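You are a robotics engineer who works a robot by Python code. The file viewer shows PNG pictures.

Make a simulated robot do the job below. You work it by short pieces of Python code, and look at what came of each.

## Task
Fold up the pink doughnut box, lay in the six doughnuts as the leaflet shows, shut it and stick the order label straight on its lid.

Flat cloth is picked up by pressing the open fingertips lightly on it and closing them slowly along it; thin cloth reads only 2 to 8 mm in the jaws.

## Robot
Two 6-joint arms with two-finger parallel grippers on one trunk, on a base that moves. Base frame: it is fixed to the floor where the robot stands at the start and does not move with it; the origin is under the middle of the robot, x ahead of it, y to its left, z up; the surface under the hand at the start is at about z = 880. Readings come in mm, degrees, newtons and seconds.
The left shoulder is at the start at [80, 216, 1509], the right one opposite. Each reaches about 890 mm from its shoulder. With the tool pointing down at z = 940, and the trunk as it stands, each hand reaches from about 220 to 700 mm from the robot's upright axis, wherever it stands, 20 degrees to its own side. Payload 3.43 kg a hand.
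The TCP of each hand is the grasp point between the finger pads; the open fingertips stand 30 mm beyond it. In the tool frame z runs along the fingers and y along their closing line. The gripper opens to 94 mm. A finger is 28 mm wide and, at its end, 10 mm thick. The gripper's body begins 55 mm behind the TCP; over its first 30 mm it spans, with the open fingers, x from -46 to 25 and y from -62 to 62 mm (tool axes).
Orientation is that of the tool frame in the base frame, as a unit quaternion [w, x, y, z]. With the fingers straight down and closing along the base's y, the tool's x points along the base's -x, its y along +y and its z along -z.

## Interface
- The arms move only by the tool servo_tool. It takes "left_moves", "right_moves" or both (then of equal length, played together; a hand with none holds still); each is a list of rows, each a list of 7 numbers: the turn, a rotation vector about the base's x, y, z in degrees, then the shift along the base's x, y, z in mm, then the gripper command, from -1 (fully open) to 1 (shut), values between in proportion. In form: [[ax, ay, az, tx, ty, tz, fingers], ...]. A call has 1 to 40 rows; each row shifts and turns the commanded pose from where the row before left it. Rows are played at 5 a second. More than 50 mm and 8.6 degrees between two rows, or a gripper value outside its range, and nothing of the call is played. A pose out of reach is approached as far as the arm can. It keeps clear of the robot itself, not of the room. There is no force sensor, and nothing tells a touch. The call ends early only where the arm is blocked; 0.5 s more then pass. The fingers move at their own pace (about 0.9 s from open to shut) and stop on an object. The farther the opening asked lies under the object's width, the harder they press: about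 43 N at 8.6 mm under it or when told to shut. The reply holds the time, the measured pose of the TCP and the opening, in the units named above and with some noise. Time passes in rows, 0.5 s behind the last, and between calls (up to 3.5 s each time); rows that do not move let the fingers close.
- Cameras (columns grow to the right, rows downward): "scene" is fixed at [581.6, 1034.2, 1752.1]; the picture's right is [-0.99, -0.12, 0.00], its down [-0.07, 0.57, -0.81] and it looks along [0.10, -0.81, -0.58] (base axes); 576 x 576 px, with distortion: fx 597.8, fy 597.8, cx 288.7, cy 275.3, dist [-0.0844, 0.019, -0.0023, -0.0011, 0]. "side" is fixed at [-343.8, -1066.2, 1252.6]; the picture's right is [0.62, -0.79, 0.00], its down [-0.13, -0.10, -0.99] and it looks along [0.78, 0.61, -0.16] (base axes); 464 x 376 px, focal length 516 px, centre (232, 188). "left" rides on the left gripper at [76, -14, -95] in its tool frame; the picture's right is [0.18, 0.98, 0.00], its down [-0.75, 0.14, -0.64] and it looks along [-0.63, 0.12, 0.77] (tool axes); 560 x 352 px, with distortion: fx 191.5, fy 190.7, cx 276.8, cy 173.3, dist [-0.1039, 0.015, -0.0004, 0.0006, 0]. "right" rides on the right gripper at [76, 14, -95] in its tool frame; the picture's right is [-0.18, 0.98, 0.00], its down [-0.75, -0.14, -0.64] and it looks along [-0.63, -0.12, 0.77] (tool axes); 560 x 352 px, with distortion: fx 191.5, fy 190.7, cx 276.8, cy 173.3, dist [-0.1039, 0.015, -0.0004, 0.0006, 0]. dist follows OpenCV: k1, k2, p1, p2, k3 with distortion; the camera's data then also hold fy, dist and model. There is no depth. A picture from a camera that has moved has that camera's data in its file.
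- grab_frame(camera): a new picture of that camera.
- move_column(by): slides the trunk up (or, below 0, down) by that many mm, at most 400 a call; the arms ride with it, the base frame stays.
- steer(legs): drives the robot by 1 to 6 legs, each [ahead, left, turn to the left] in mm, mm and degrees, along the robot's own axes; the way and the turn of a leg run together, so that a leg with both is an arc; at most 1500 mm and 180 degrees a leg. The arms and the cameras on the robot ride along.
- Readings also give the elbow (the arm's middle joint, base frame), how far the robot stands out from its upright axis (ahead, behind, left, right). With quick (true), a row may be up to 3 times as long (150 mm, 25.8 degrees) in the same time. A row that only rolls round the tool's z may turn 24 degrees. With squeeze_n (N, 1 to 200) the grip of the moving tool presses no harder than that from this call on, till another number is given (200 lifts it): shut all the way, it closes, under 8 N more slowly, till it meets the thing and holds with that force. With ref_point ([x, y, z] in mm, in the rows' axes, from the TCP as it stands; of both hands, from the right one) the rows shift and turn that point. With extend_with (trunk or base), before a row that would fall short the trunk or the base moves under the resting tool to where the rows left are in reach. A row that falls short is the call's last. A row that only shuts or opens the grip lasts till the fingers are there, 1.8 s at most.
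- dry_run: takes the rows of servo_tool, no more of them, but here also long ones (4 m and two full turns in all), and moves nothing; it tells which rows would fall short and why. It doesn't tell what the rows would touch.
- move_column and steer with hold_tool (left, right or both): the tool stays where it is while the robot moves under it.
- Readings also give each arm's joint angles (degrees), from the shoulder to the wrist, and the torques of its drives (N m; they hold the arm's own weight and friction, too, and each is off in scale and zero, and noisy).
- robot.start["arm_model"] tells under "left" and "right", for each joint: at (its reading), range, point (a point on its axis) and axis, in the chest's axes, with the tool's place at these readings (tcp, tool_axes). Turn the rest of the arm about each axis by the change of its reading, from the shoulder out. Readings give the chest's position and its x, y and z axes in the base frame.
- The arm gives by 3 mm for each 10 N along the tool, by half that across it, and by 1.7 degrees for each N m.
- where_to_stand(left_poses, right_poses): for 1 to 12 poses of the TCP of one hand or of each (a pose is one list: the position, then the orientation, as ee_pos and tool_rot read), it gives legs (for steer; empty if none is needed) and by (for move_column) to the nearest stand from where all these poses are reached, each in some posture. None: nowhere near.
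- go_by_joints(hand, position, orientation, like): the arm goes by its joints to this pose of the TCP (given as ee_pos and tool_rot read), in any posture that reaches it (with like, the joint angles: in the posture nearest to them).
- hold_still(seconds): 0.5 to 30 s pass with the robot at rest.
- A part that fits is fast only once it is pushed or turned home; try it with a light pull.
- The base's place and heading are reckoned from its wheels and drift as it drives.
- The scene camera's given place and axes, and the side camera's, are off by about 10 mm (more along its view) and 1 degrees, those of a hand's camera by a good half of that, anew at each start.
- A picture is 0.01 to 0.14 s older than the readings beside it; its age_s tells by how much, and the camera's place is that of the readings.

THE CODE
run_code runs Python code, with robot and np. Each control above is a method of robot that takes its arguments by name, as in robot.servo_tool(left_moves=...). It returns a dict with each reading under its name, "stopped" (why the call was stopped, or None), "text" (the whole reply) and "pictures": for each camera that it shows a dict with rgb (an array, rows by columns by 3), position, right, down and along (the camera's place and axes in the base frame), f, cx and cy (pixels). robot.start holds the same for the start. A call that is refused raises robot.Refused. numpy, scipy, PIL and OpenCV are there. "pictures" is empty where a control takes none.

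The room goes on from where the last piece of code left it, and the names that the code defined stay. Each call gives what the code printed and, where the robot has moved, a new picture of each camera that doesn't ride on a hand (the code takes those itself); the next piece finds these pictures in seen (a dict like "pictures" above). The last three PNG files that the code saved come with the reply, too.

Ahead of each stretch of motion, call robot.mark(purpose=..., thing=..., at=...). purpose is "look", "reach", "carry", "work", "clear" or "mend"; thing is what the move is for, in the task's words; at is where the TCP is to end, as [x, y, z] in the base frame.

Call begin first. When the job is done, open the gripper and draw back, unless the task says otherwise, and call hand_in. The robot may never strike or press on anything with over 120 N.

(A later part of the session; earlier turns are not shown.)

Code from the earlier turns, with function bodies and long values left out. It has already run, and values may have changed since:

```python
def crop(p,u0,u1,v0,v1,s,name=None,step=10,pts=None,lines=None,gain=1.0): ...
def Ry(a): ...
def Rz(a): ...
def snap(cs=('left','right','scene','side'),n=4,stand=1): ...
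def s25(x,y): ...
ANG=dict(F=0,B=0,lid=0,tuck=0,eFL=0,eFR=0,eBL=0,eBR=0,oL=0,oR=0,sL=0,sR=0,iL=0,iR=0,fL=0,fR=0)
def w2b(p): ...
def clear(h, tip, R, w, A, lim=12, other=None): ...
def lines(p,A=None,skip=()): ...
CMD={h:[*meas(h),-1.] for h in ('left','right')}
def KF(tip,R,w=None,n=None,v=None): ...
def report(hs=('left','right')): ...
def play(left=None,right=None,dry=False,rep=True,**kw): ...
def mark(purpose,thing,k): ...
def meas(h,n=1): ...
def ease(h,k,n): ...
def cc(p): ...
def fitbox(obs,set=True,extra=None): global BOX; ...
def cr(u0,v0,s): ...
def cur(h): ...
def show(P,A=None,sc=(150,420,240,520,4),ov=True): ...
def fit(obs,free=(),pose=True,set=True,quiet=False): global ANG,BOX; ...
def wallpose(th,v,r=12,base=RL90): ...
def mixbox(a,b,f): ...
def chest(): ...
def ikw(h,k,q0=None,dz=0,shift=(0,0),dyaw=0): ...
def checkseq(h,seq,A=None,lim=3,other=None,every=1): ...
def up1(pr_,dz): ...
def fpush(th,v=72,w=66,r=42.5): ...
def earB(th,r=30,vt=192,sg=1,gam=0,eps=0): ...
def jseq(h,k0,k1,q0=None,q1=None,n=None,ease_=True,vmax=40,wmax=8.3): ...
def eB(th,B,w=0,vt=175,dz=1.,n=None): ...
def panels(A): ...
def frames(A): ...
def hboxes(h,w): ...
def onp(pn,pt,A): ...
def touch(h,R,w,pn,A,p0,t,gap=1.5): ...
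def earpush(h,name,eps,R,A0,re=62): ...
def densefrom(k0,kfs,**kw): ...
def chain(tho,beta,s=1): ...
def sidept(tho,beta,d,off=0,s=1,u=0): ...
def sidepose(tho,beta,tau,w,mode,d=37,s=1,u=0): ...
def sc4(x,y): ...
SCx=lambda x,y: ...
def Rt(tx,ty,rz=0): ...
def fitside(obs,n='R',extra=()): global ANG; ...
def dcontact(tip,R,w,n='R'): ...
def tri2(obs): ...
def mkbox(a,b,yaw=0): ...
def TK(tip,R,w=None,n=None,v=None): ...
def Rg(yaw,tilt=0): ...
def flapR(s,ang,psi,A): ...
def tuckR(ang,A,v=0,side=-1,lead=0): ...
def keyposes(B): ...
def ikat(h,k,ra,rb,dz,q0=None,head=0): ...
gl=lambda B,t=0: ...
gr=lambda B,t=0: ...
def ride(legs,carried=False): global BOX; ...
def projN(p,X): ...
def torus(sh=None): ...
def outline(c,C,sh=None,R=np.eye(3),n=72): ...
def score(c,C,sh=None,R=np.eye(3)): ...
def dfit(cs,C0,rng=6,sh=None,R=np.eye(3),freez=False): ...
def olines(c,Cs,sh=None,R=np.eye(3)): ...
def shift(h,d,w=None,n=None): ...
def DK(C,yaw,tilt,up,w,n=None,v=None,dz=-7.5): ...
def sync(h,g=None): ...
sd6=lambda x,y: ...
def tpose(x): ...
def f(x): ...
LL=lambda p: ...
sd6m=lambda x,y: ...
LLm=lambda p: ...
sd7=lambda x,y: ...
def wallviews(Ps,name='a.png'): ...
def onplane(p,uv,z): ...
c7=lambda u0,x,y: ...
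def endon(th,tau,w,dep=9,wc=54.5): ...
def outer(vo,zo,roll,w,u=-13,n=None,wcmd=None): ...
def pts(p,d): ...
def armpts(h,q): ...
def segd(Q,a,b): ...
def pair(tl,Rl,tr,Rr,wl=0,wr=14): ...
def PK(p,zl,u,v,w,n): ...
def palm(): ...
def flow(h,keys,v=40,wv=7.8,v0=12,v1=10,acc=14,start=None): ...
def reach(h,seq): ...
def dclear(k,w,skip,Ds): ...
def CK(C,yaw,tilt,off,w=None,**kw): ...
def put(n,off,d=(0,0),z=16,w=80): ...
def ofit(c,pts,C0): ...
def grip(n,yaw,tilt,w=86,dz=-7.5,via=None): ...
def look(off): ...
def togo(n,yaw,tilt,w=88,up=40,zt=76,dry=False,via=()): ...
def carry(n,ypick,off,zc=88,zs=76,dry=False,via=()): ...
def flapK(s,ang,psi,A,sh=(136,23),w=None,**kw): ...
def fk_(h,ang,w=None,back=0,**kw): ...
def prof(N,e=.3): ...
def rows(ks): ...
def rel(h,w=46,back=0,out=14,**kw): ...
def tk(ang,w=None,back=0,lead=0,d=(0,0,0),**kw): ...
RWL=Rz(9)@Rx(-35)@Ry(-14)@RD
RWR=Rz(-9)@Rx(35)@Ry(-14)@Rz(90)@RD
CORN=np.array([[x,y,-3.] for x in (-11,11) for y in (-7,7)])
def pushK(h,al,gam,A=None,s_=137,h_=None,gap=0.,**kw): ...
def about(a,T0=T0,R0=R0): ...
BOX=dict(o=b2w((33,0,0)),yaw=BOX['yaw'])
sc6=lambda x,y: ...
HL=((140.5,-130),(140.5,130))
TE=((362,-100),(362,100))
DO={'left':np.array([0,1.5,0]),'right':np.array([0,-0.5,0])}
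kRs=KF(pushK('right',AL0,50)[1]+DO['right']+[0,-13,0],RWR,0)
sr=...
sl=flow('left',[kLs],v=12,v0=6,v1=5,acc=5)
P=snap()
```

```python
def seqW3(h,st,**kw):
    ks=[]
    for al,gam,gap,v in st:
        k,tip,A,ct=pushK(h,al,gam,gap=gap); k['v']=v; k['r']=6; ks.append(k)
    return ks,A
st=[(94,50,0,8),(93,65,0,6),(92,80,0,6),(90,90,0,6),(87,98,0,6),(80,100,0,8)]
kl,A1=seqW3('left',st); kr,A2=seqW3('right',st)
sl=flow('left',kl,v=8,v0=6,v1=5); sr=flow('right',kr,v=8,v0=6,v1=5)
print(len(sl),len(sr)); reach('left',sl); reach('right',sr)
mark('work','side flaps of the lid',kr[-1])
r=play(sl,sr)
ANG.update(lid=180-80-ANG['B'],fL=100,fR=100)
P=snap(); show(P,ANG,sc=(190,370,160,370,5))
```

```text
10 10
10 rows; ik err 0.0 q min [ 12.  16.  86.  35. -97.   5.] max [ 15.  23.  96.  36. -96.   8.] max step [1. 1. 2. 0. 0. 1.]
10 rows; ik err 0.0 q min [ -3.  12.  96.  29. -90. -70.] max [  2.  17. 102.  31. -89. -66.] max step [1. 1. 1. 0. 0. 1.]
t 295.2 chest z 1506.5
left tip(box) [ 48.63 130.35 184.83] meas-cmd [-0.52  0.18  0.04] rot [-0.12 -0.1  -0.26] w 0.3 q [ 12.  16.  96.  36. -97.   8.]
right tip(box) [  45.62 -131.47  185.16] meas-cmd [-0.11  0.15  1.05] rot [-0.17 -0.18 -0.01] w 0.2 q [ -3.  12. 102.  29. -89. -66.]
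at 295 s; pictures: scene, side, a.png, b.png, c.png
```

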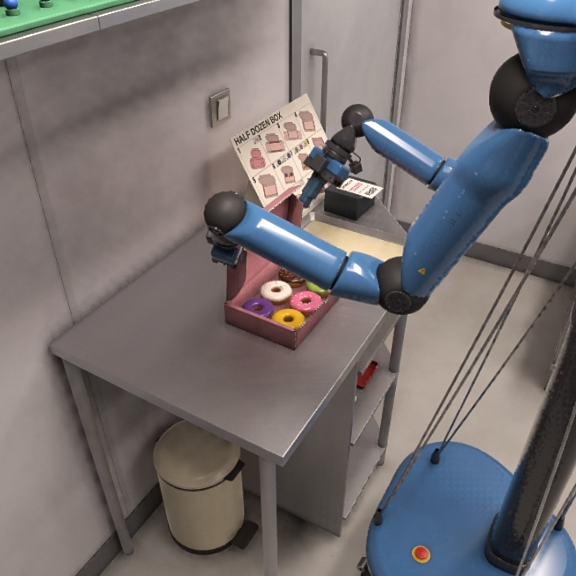

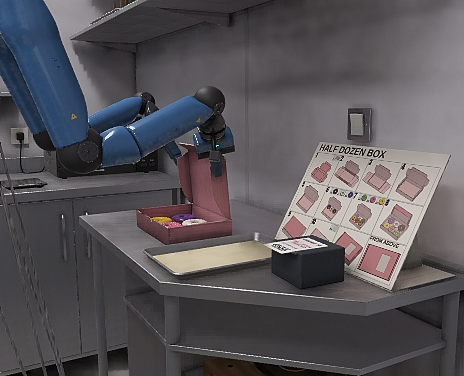

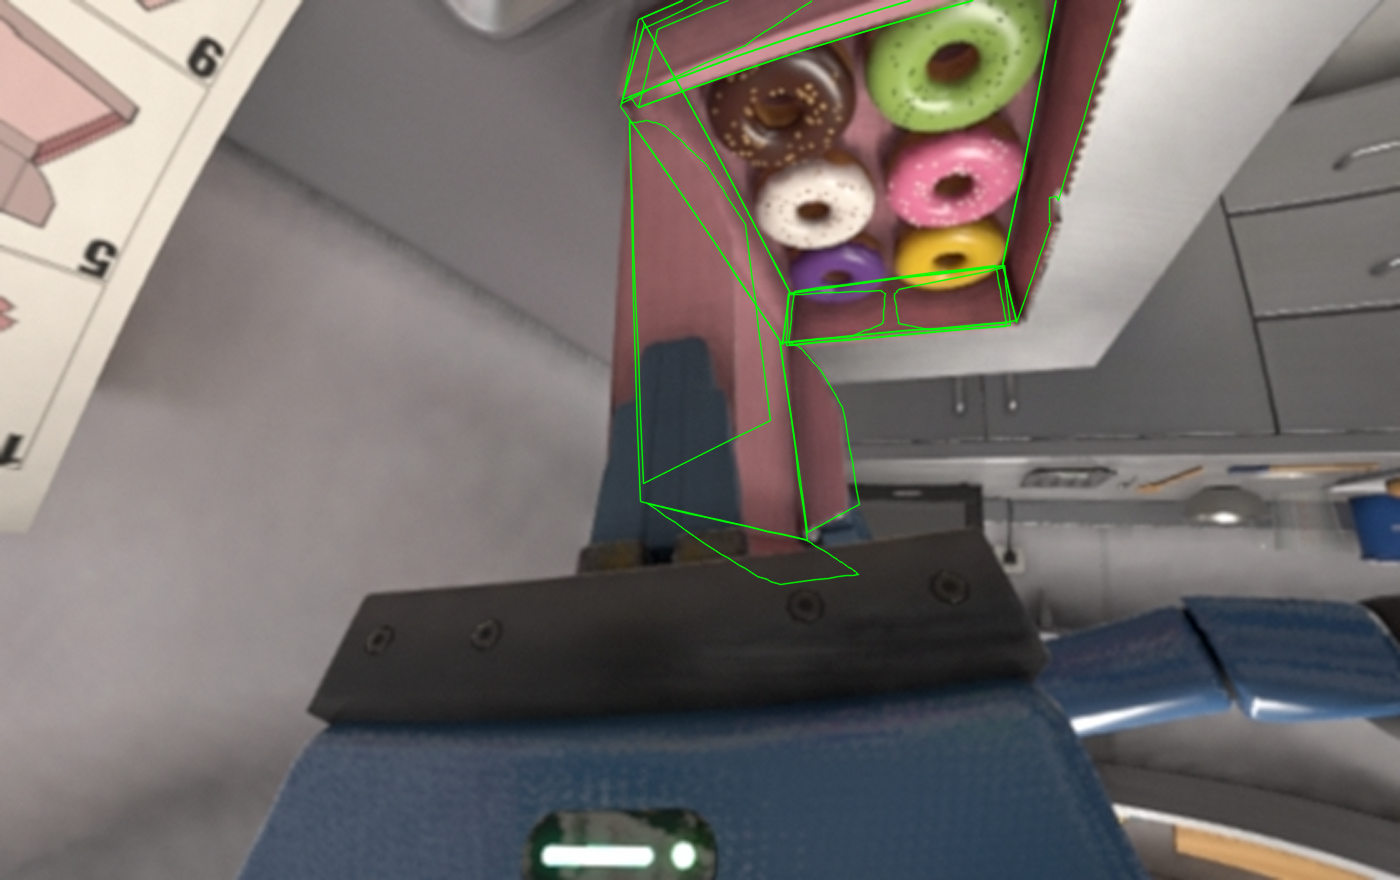

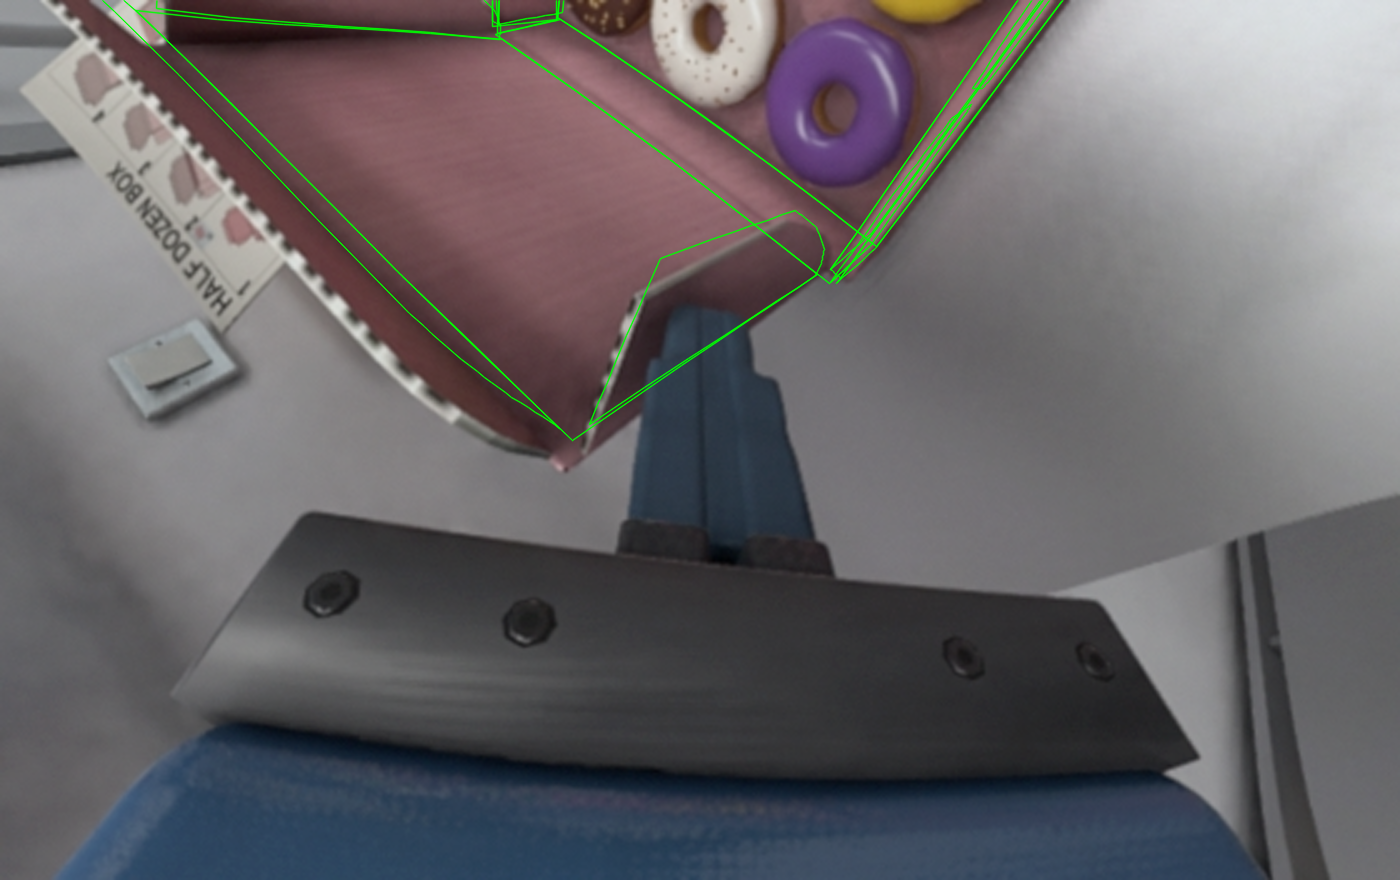

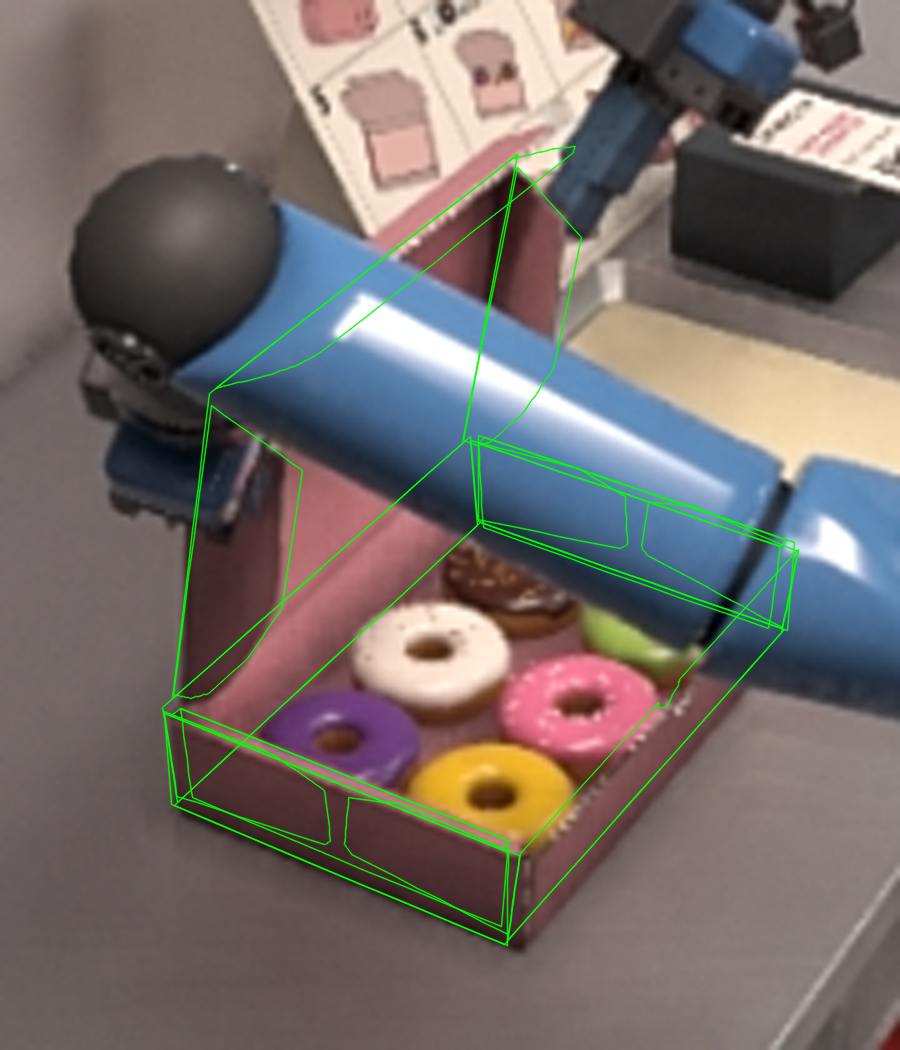

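```python
PW=P
crop(P['left'],180,420,0,210,5,'a.png',step=10,gain=1.3)
crop(P['right'],220,470,0,240,4.5,'b.png',step=10,gain=1.3)
crop(P['side'],120,260,120,260,7,'c.png',step=10,gain=1.3,lines=lines(P['side'],ANG))
print(HL,TE)
```

```text
((140.5, -130), (140.5, 130)) ((362, -100), (362, 100))
at 295 s; pictures: a.png, b.png, c.png
```

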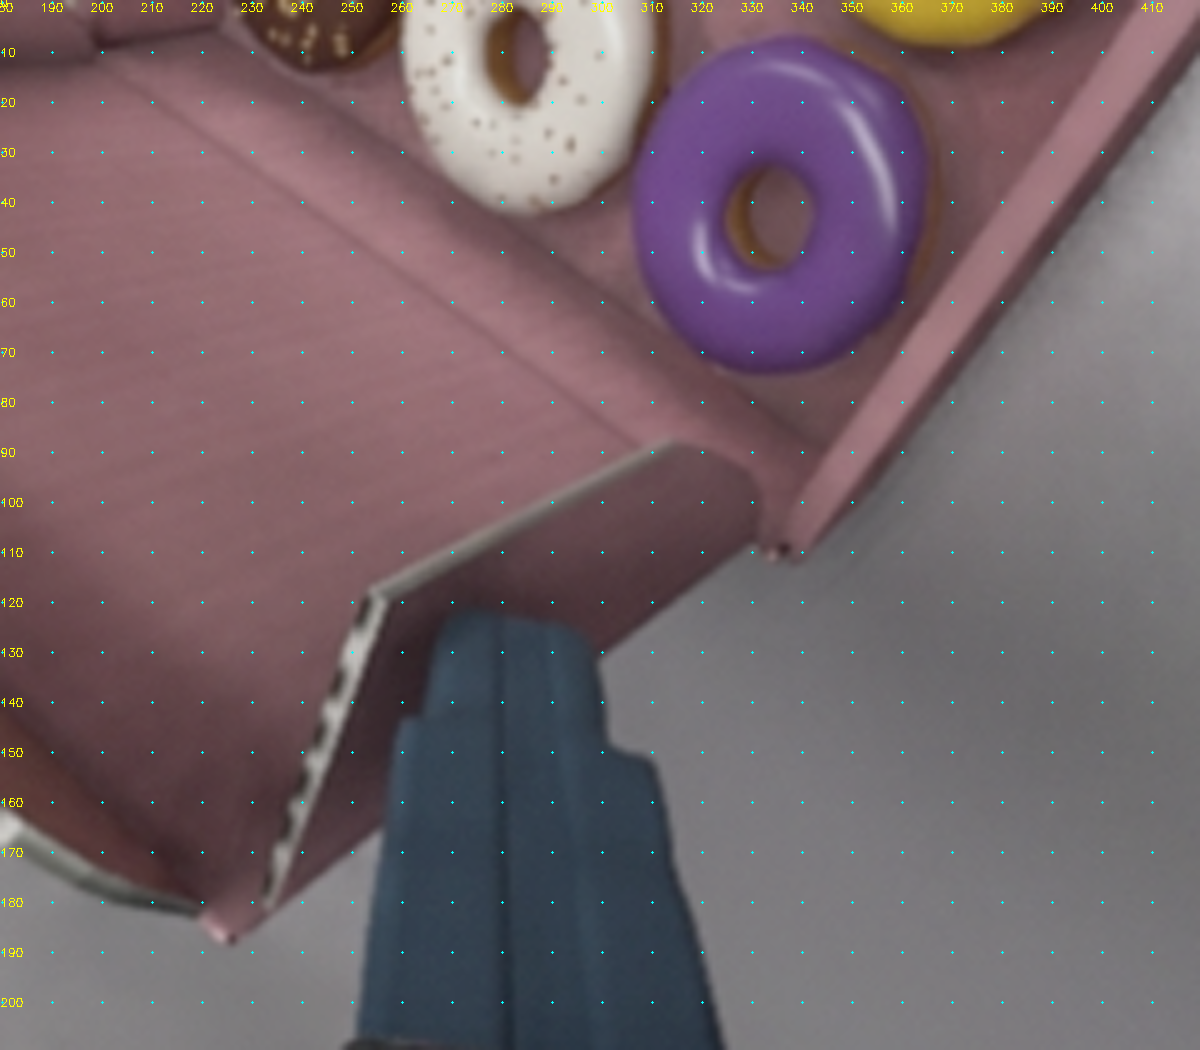

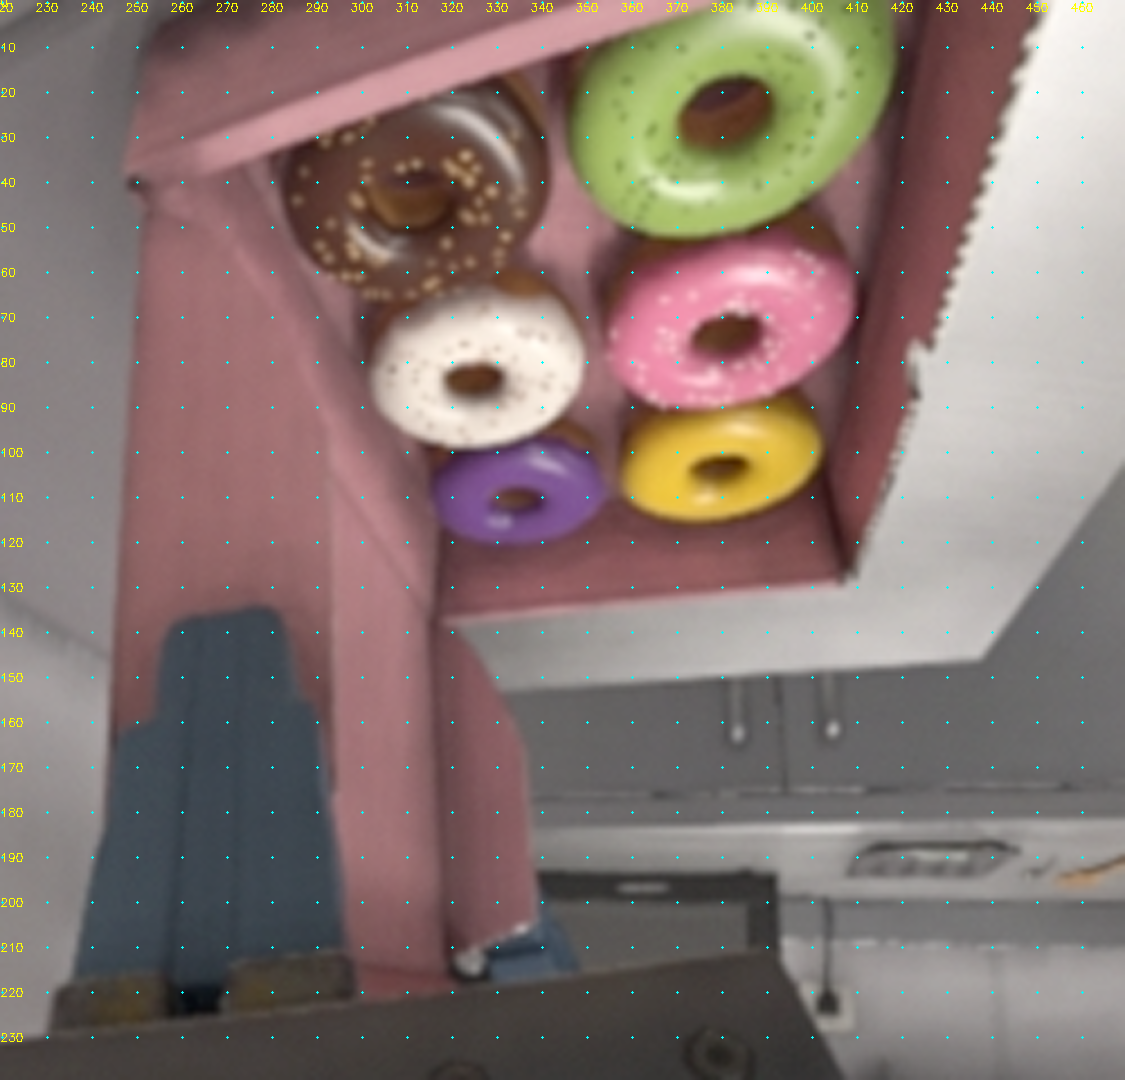

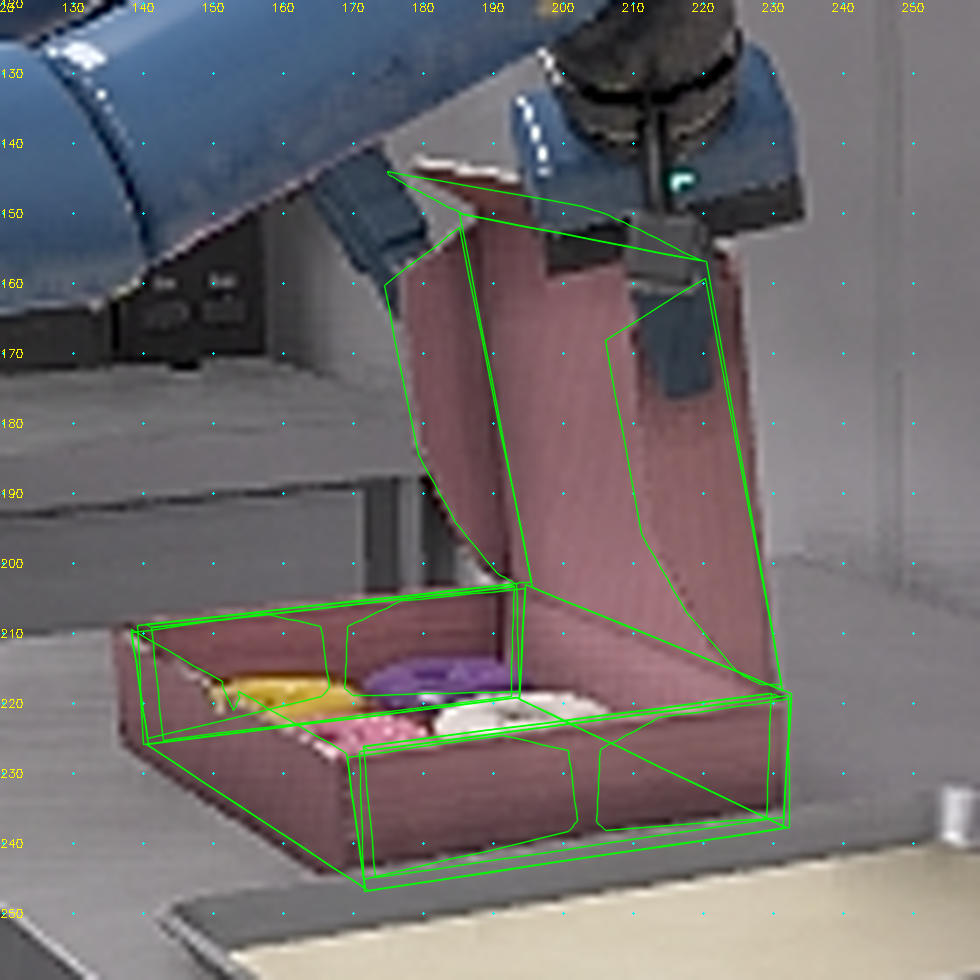

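```python
L,Rr=P['left'],P['right']
obs=[(L,'B',HL,(212,20)),(L,'B',HL,(260,53)),(L,'B',HL,(307,88)),
(L,'fL',(293,167),(254.5,119)),(L,'fL',((216,167),(293,167)),(305,92.5)),(L,'lid',(314,122.5),(225,185.5)),
(L,'sL',((-85,189),(85,189)),(343,103)),(L,'sL',((-85,189),(85,189)),(404,12)),
(Rr,'lid',((143,-123),(314,-123)),(250.5,60)),(Rr,'lid',((143,-123),(314,-123)),(245,145)),
(Rr,'fR',((216,-167),(293,-167)),(293,115)),(Rr,'fR',((216,-167),(293,-167)),(293.5,150)),
(Rr,'fL',(293,167),(338,204)),
(Rr,'F',((-140,-130),(-140,130)),(448,8)),(Rr,'F',((-140,-130),(-140,130)),(428,70)),(Rr,'F',((-140,-130),(-140,130)),(411,124)),
(Rr,'sL',((-85,189),(85,189)),(322,137.5)),(Rr,'sL',((-85,189),(85,189)),(402,129)),
(Rr,'sR',((-85,-189),(85,-189)),(270,32)),(Rr,'sR',((-85,-189),(85,-189)),(340,8)),
]
B0,A0=dict(BOX),dict(ANG)
B,A=fit(obs,('lid','fL','fR'),set=True)
print(w2b(B0['o']),180-ANG['B']-ANG['lid'])
ANG['tuck']=52
show(P,ANG,sc=(190,370,160,370,5)); report()
```

```text
box table frame [ 209.   -387.11] -0.56 {'lid': 9.4, 'fL': 98.6, 'fR': 101.6} sd [0.9 0.6 0.4 0.4 1.1 8.5]
  res [-0.8 -1.1 -0.8 -0.1  0.1 -0.1  0.2  0.1 -3.1 -1.2  1.2 -0.2  0.1 -0.1  0.7  0.4  0.2  0.7  0.1 -1.  -0.1  1.5  1. ]
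[4.03 0.48 0.  ] 85.57317192431317
left tip(box) [ 54.55 130.11 184.83] meas-cmd [-0.52  0.19  0.04] rot [-0.12 -0.09 -0.26] w 0.3 q [ 12.  16.  96.  36. -97.   8.]
right tip(box) [  47.73 -131.64  185.16] meas-cmd [-0.11  0.15  1.05] rot [-0.17 -0.18 -0.01] w 0.2 q [ -3.  12. 102.  29. -89. -66.]
at 295 s; pictures: a.png, b.png, c.png
```

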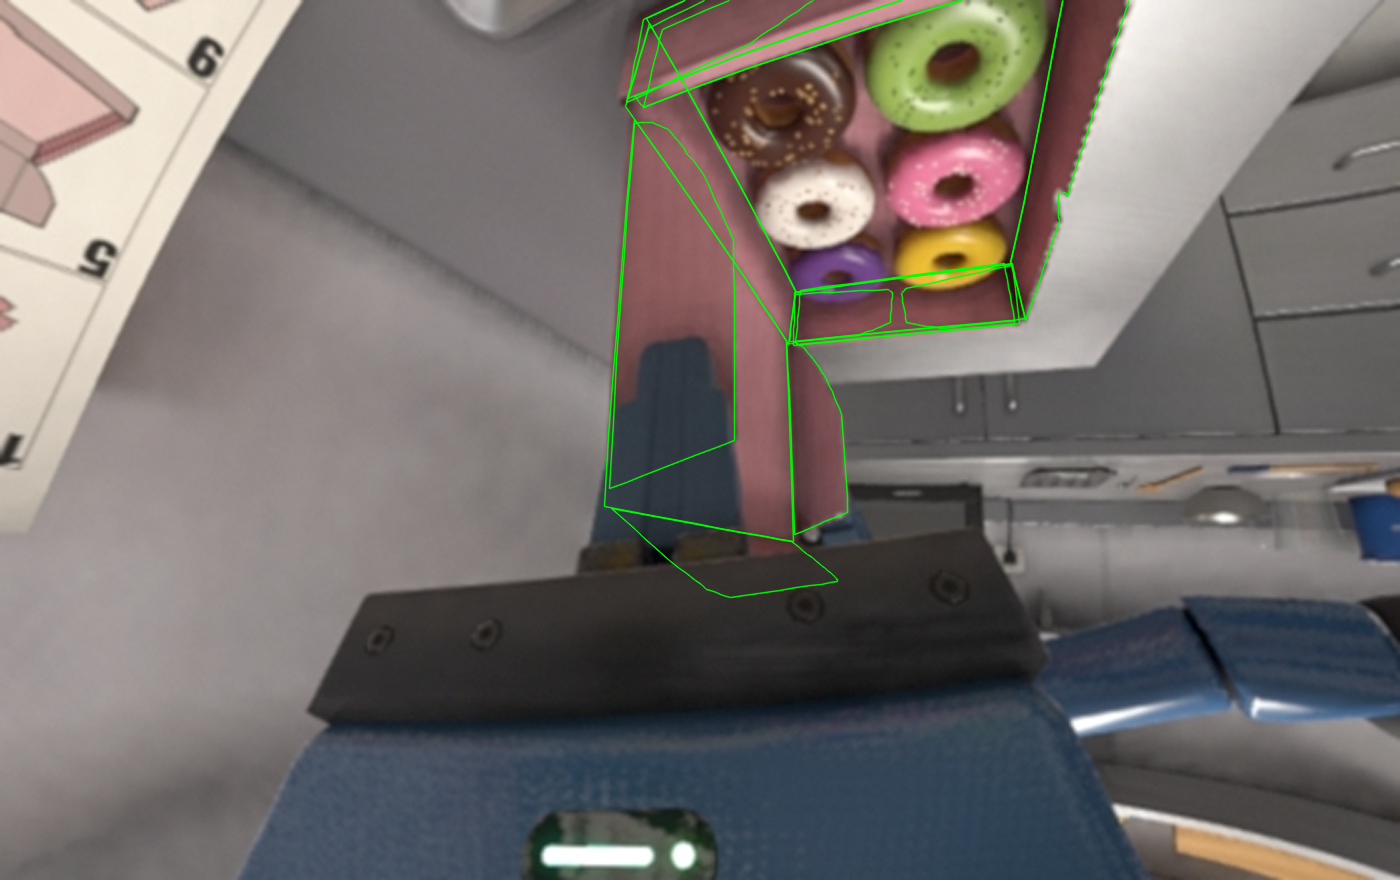

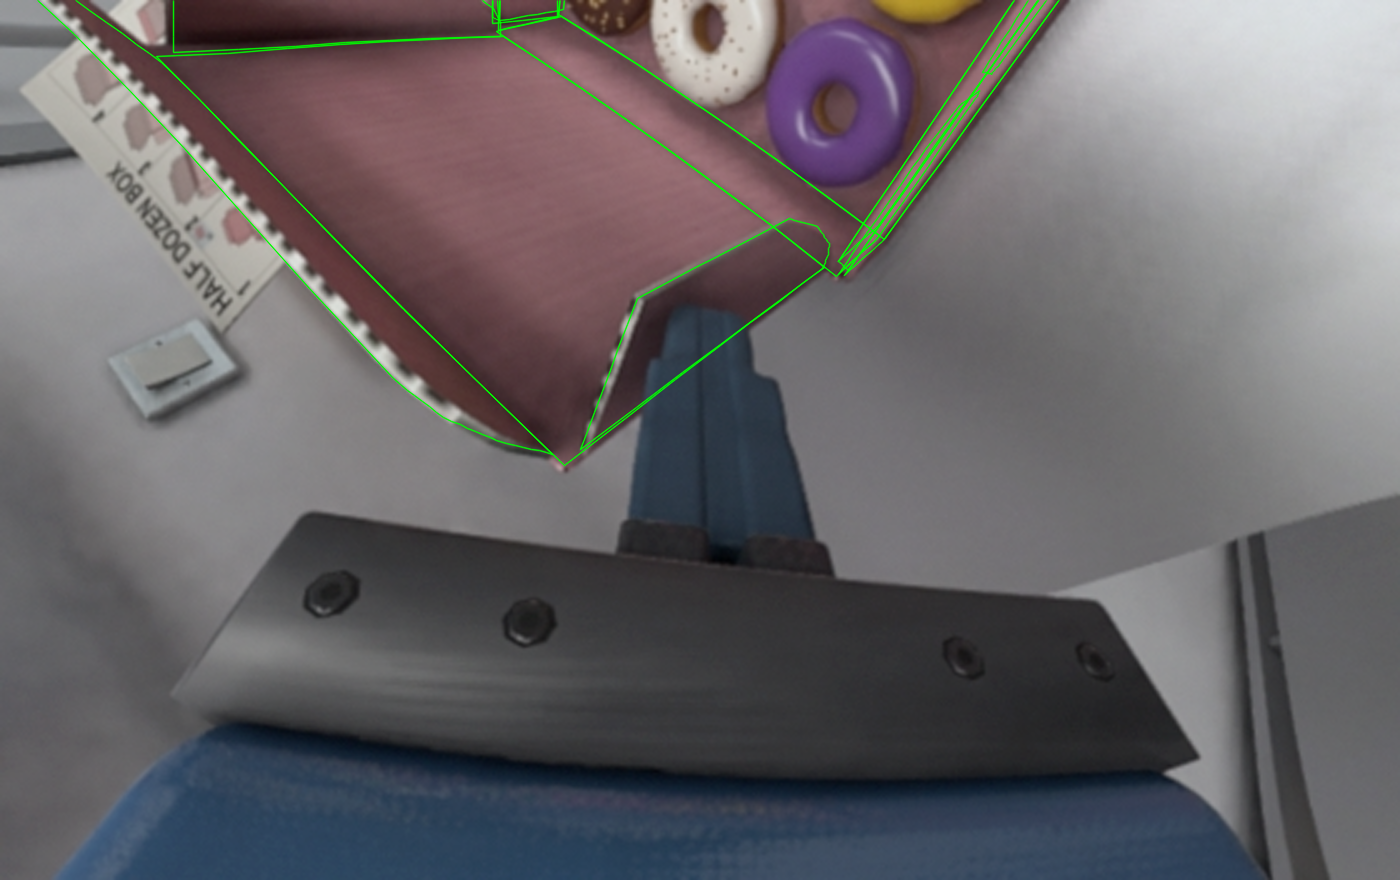

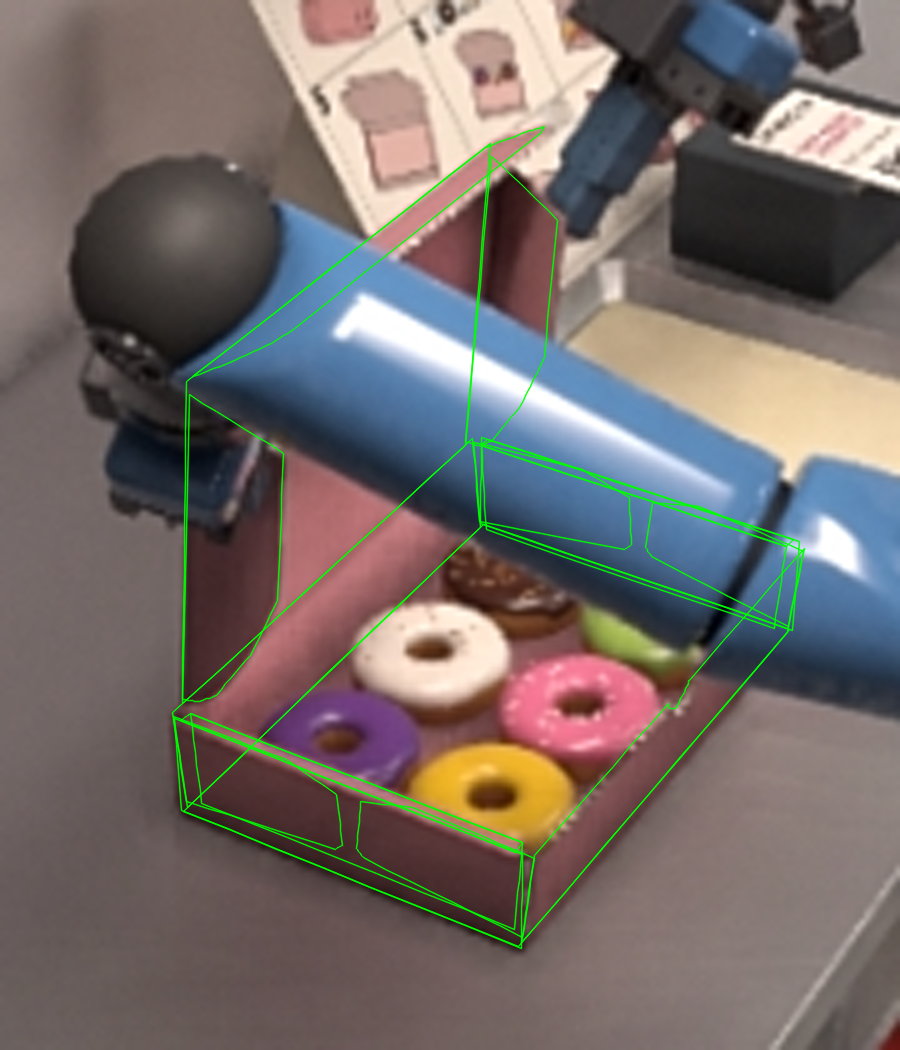

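```python
def contact(h,A=None):
    A=A or ANG; s=1 if h=='left' else -1; n='fL' if s>0 else 'fR'; F=frames(A)
    T,R,g=CMD[h]; tip=w2b(T+30*R[:,2])-DO[h]; Rb=Rz(-BOX['yaw'])@R
    p0=onp('lid',(140.5,s*122.5),A); C=tip+CORN@Rb.T-p0
    return np.c_[C@F[n][:3,0],s*C@F[n][:3,1],-C@F[n][:3,2]-4].round(1),C+p0
for h in ('left','right'): print(h,contact(h)[0])
HG=onp('B',(140.5,0),ANG); print(HG)
def arcK(h,da,dv=0,ci=None,dr=0):
    c,C=contact(h); ci=c[:,2].argmin() if ci is None else ci
    T,R,g=CMD[h]; tip=w2b(T+30*R[:,2]); Rb=Rz(-BOX['yaw'])@R; p=C[ci]-HG; q=Ry(-da)@p
    e=q*[1,0,1]; q=q+dr*e/np.linalg.norm(e)
    return KF(tip+q-p+[0,dv*(1 if h=='left' else -1),0],Rb,0),tip+q-p
for h in ('left','right'):
    for da in (0,12,24,36,48,60): print(h,da,arcK(h,da)[1].round(1))
```

```text
left [[141.8  15.    3.2]
 [133.9  15.5  14.8]
 [139.   36.6   0.4]
 [131.1  37.2  12. ]]
right [[143.5  25.1   4.7]
 [141.7  38.9   3.2]
 [131.1  25.5  22.9]
 [129.4  39.3  21.4]]
[92.12  0.   53.2 ]
left 0 [ 55.1 130.  184.7]
left 12 [ 27.9 130.  171.9]
left 24 [  4.  130.  153.7]
left 36 [-15.6 130.  130.9]
left 48 [-30.1 130.  104.5]
left 60 [-38.7 130.   75.7]
right 0 [  47.8 -131.7  184.1]
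right 12 [  20.1 -131.7  170.6]
right 24 [  -4.1 -131.7  151.7]
right 36 [ -23.9 -131.7  128.1]
right 48 [ -38.3 -131.7  101. ]
right 60 [ -46.8 -131.7   71.4]
at 295 s; pictures: none, as the robot has not moved
```

```python
N=6
sl=rows([arcK('left',15*f,dv=-0.5*f)[0] for f in prof(N)]); sr=rows([arcK('right',15*f,dv=-1.5*f)[0] for f in prof(N)])
mark('work','lid of the box',sr[-1][0])
r=play(sl,sr)
ANG['lid']+=15
P=snap(); show(P,ANG,sc=(190,370,160,370,5))
```

```text
t 296.8 chest z 1506.5
left tip(box) [ 21.79 129.7  167.54] meas-cmd [ 0.21  0.26 -0.33] rot [-0.1  -0.11 -0.19] w 0.3 q [ 13.  11. 100.  36. -97.   7.]
right tip(box) [  14.26 -130.17  167.62] meas-cmd [0.54 0.01 1.21] rot [ 0.07 -0.06  0.04] w 0.2 q [ -4.   6. 106.  29. -87. -66.]
at 297 s; pictures: scene, side, a.png, b.png, c.png
```

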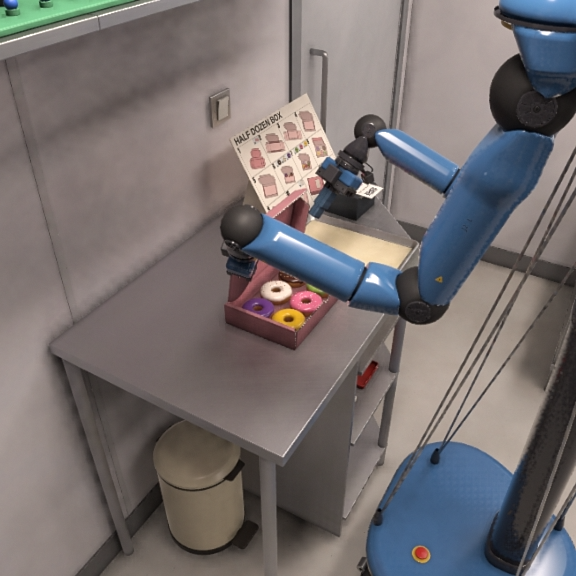

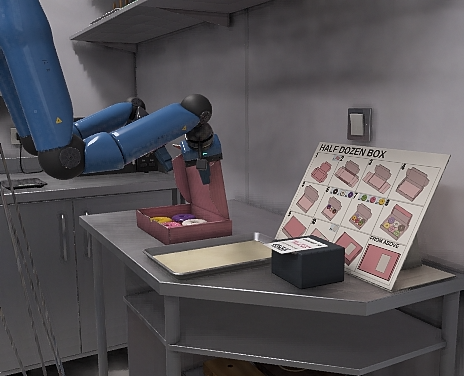

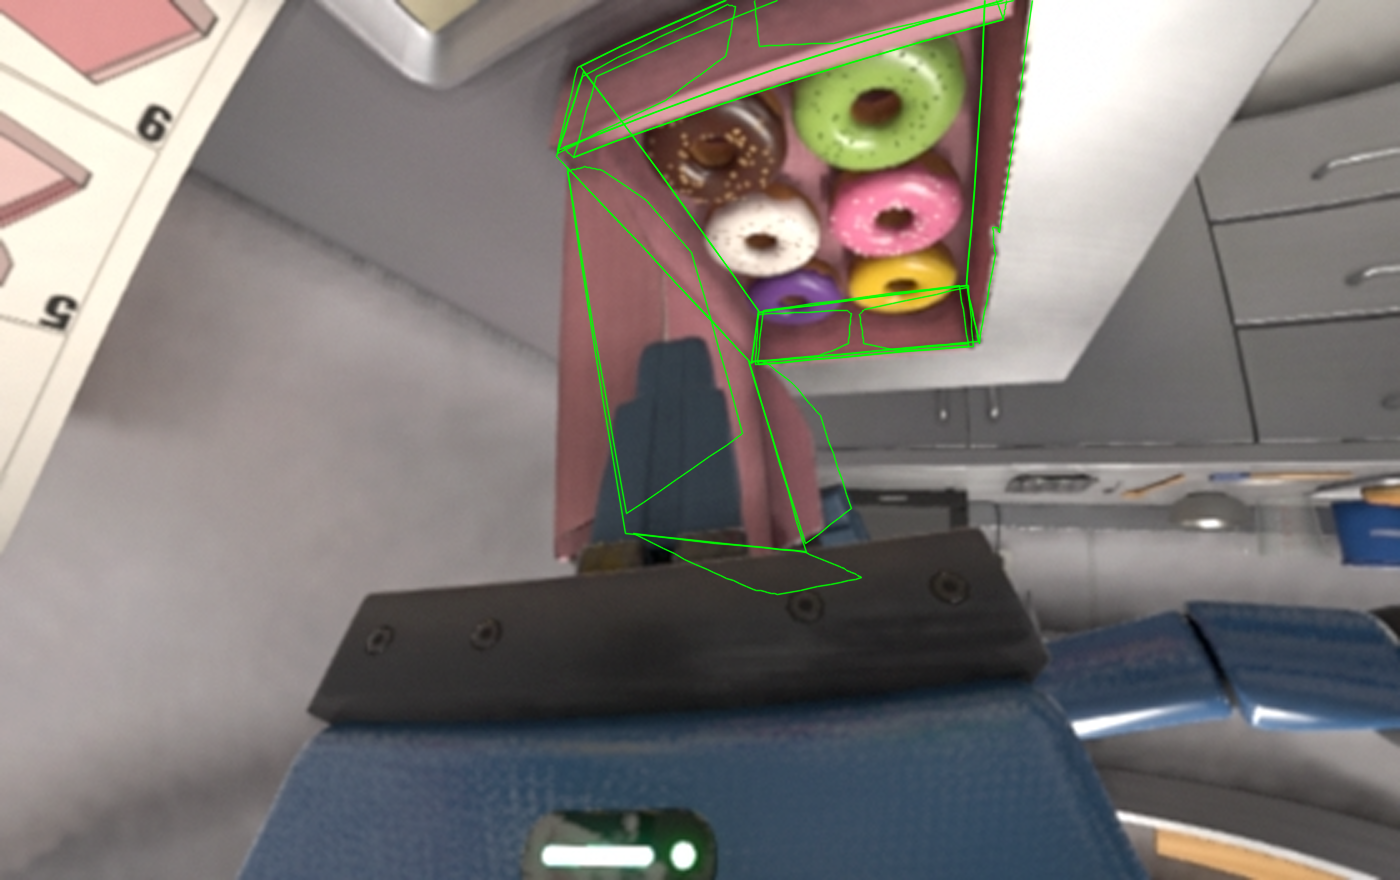

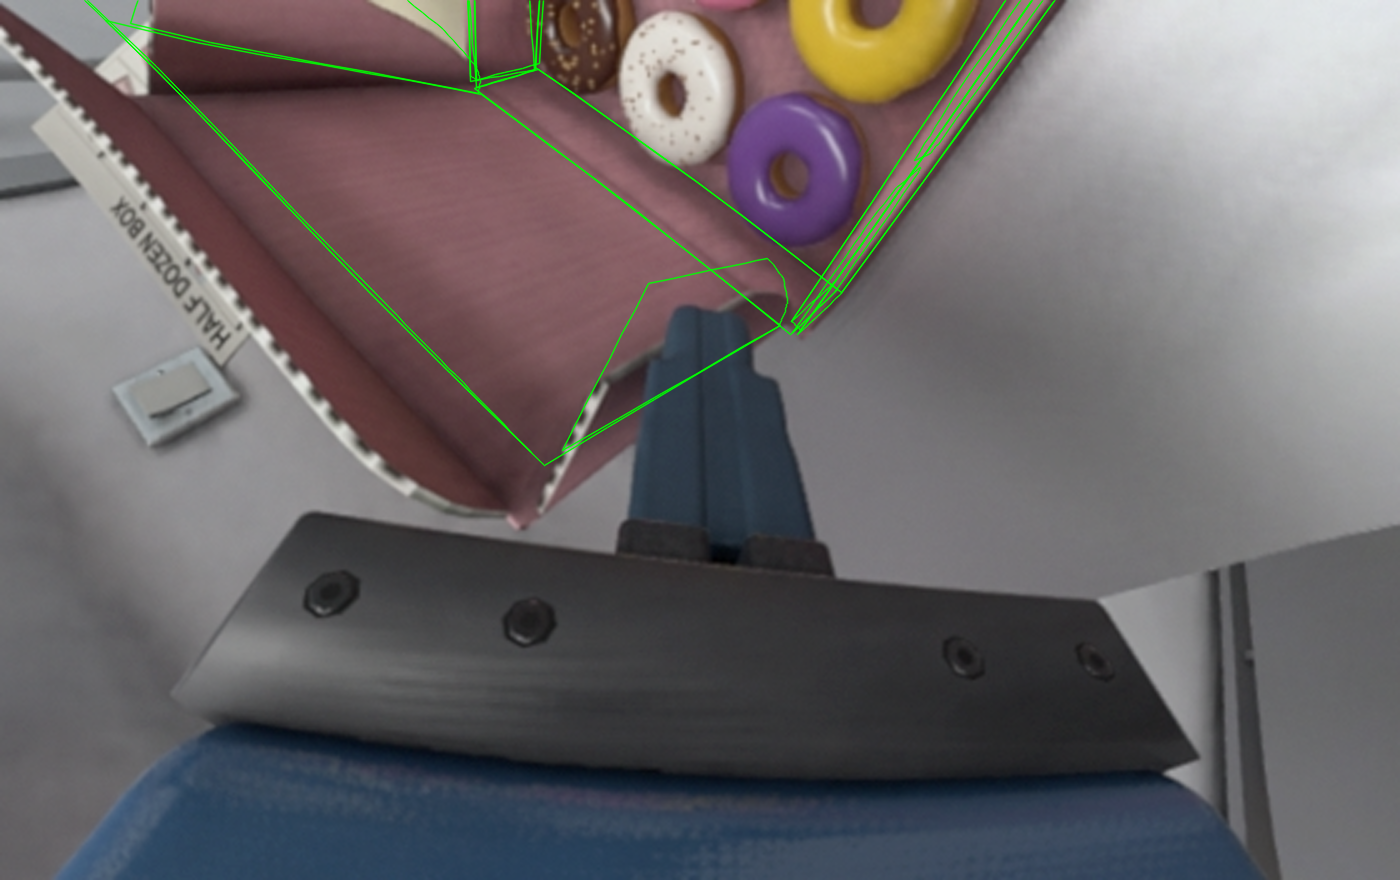

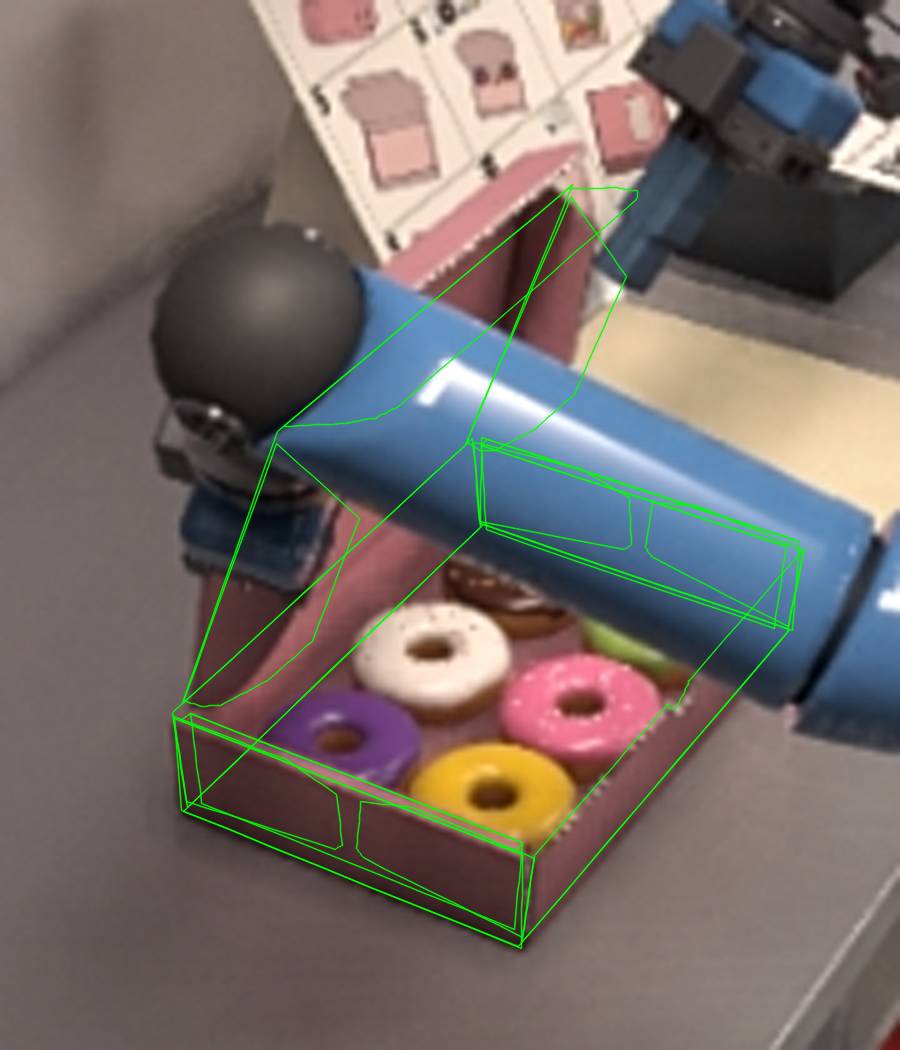

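```python
L,Rr=P['left'],P['right']
obs=[(L,'B',HL,s25(500,100)),(L,'B',HL,s25(700,262)),
(L,'fL',(293,167),s25(605,382)),(L,'fL',((216,167),(293,167)),s25(740,297)),(L,'lid',(314,122.5),s25(517,520)),
(L,'sL',((-85,189),(85,189)),s25(815,305)),(L,'sL',((-85,189),(85,189)),s25(1020,12)),
(Rr,'lid',((143,-123),(314,-123)),s25(563,200)),(Rr,'lid',(314,-123),s25(557,557)),
(Rr,'fR',((216,-167),(293,-167)),s25(664,290)),(Rr,'fR',((216,-167),(293,-167)),s25(665,330)),
(Rr,'F',((-140,-130),(-140,130)),s25(1029,20)),(Rr,'F',((-140,-130),(-140,130)),s25(1003,220)),(Rr,'F',((-140,-130),(-140,130)),s25(982,335)),
(Rr,'sL',((-85,189),(85,189)),s25(770,362)),(Rr,'sL',((-85,189),(85,189)),s25(960,345)),
(Rr,'sR',((-85,-189),(85,-189)),s25(640,120)),(Rr,'sR',((-85,-189),(85,-189)),s25(940,25)),
]
B,A=fit(obs,('lid','fL','fR'),set=True)
print(180-ANG['B']-ANG['lid'])
for h in ('left','right'): print(h,contact(h)[0])
show(P,ANG,sc=(190,370,160,370,5)); report()
```

```text
box table frame [ 208.34 -387.7 ] -0.76 {'lid': -705.0, 'fL': 92.9, 'fR': 96.0} sd [0.9 0.6 0.4 0.3 1.2 3.7]
  res [-1.6  0.4 -0.4 -0.3  1.1  1.   0.3 -2.1 -2.4  0.7 -0.  -3.7 -0.3  0.2  1.  -0.3 -0.5 -0.3 -0.   0.7  0.1]
800.0275377758907
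left [[131.8  37.6   3. ]
 [124.1  40.   14.5]
 [131.   59.   -2.1]
 [123.4  61.4   9.4]]
right [[133.6  47.5   2.3]
 [133.1  61.2  -0.4]
 [121.7  50.7  20.5]
 [121.2  64.4  17.8]]
left tip(box) [ 21.98 130.38 167.54] meas-cmd [ 0.21  0.26 -0.33] rot [-0.1  -0.11 -0.19] w 0.3 q [ 13.  11. 100.  36. -97.   7.]
right tip(box) [  15.36 -129.52  167.62] meas-cmd [0.54 0.02 1.21] rot [ 0.07 -0.06  0.04] w 0.2 q [ -4.   6. 106.  29. -87. -66.]
at 297 s; pictures: a.png, b.png, c.png
```

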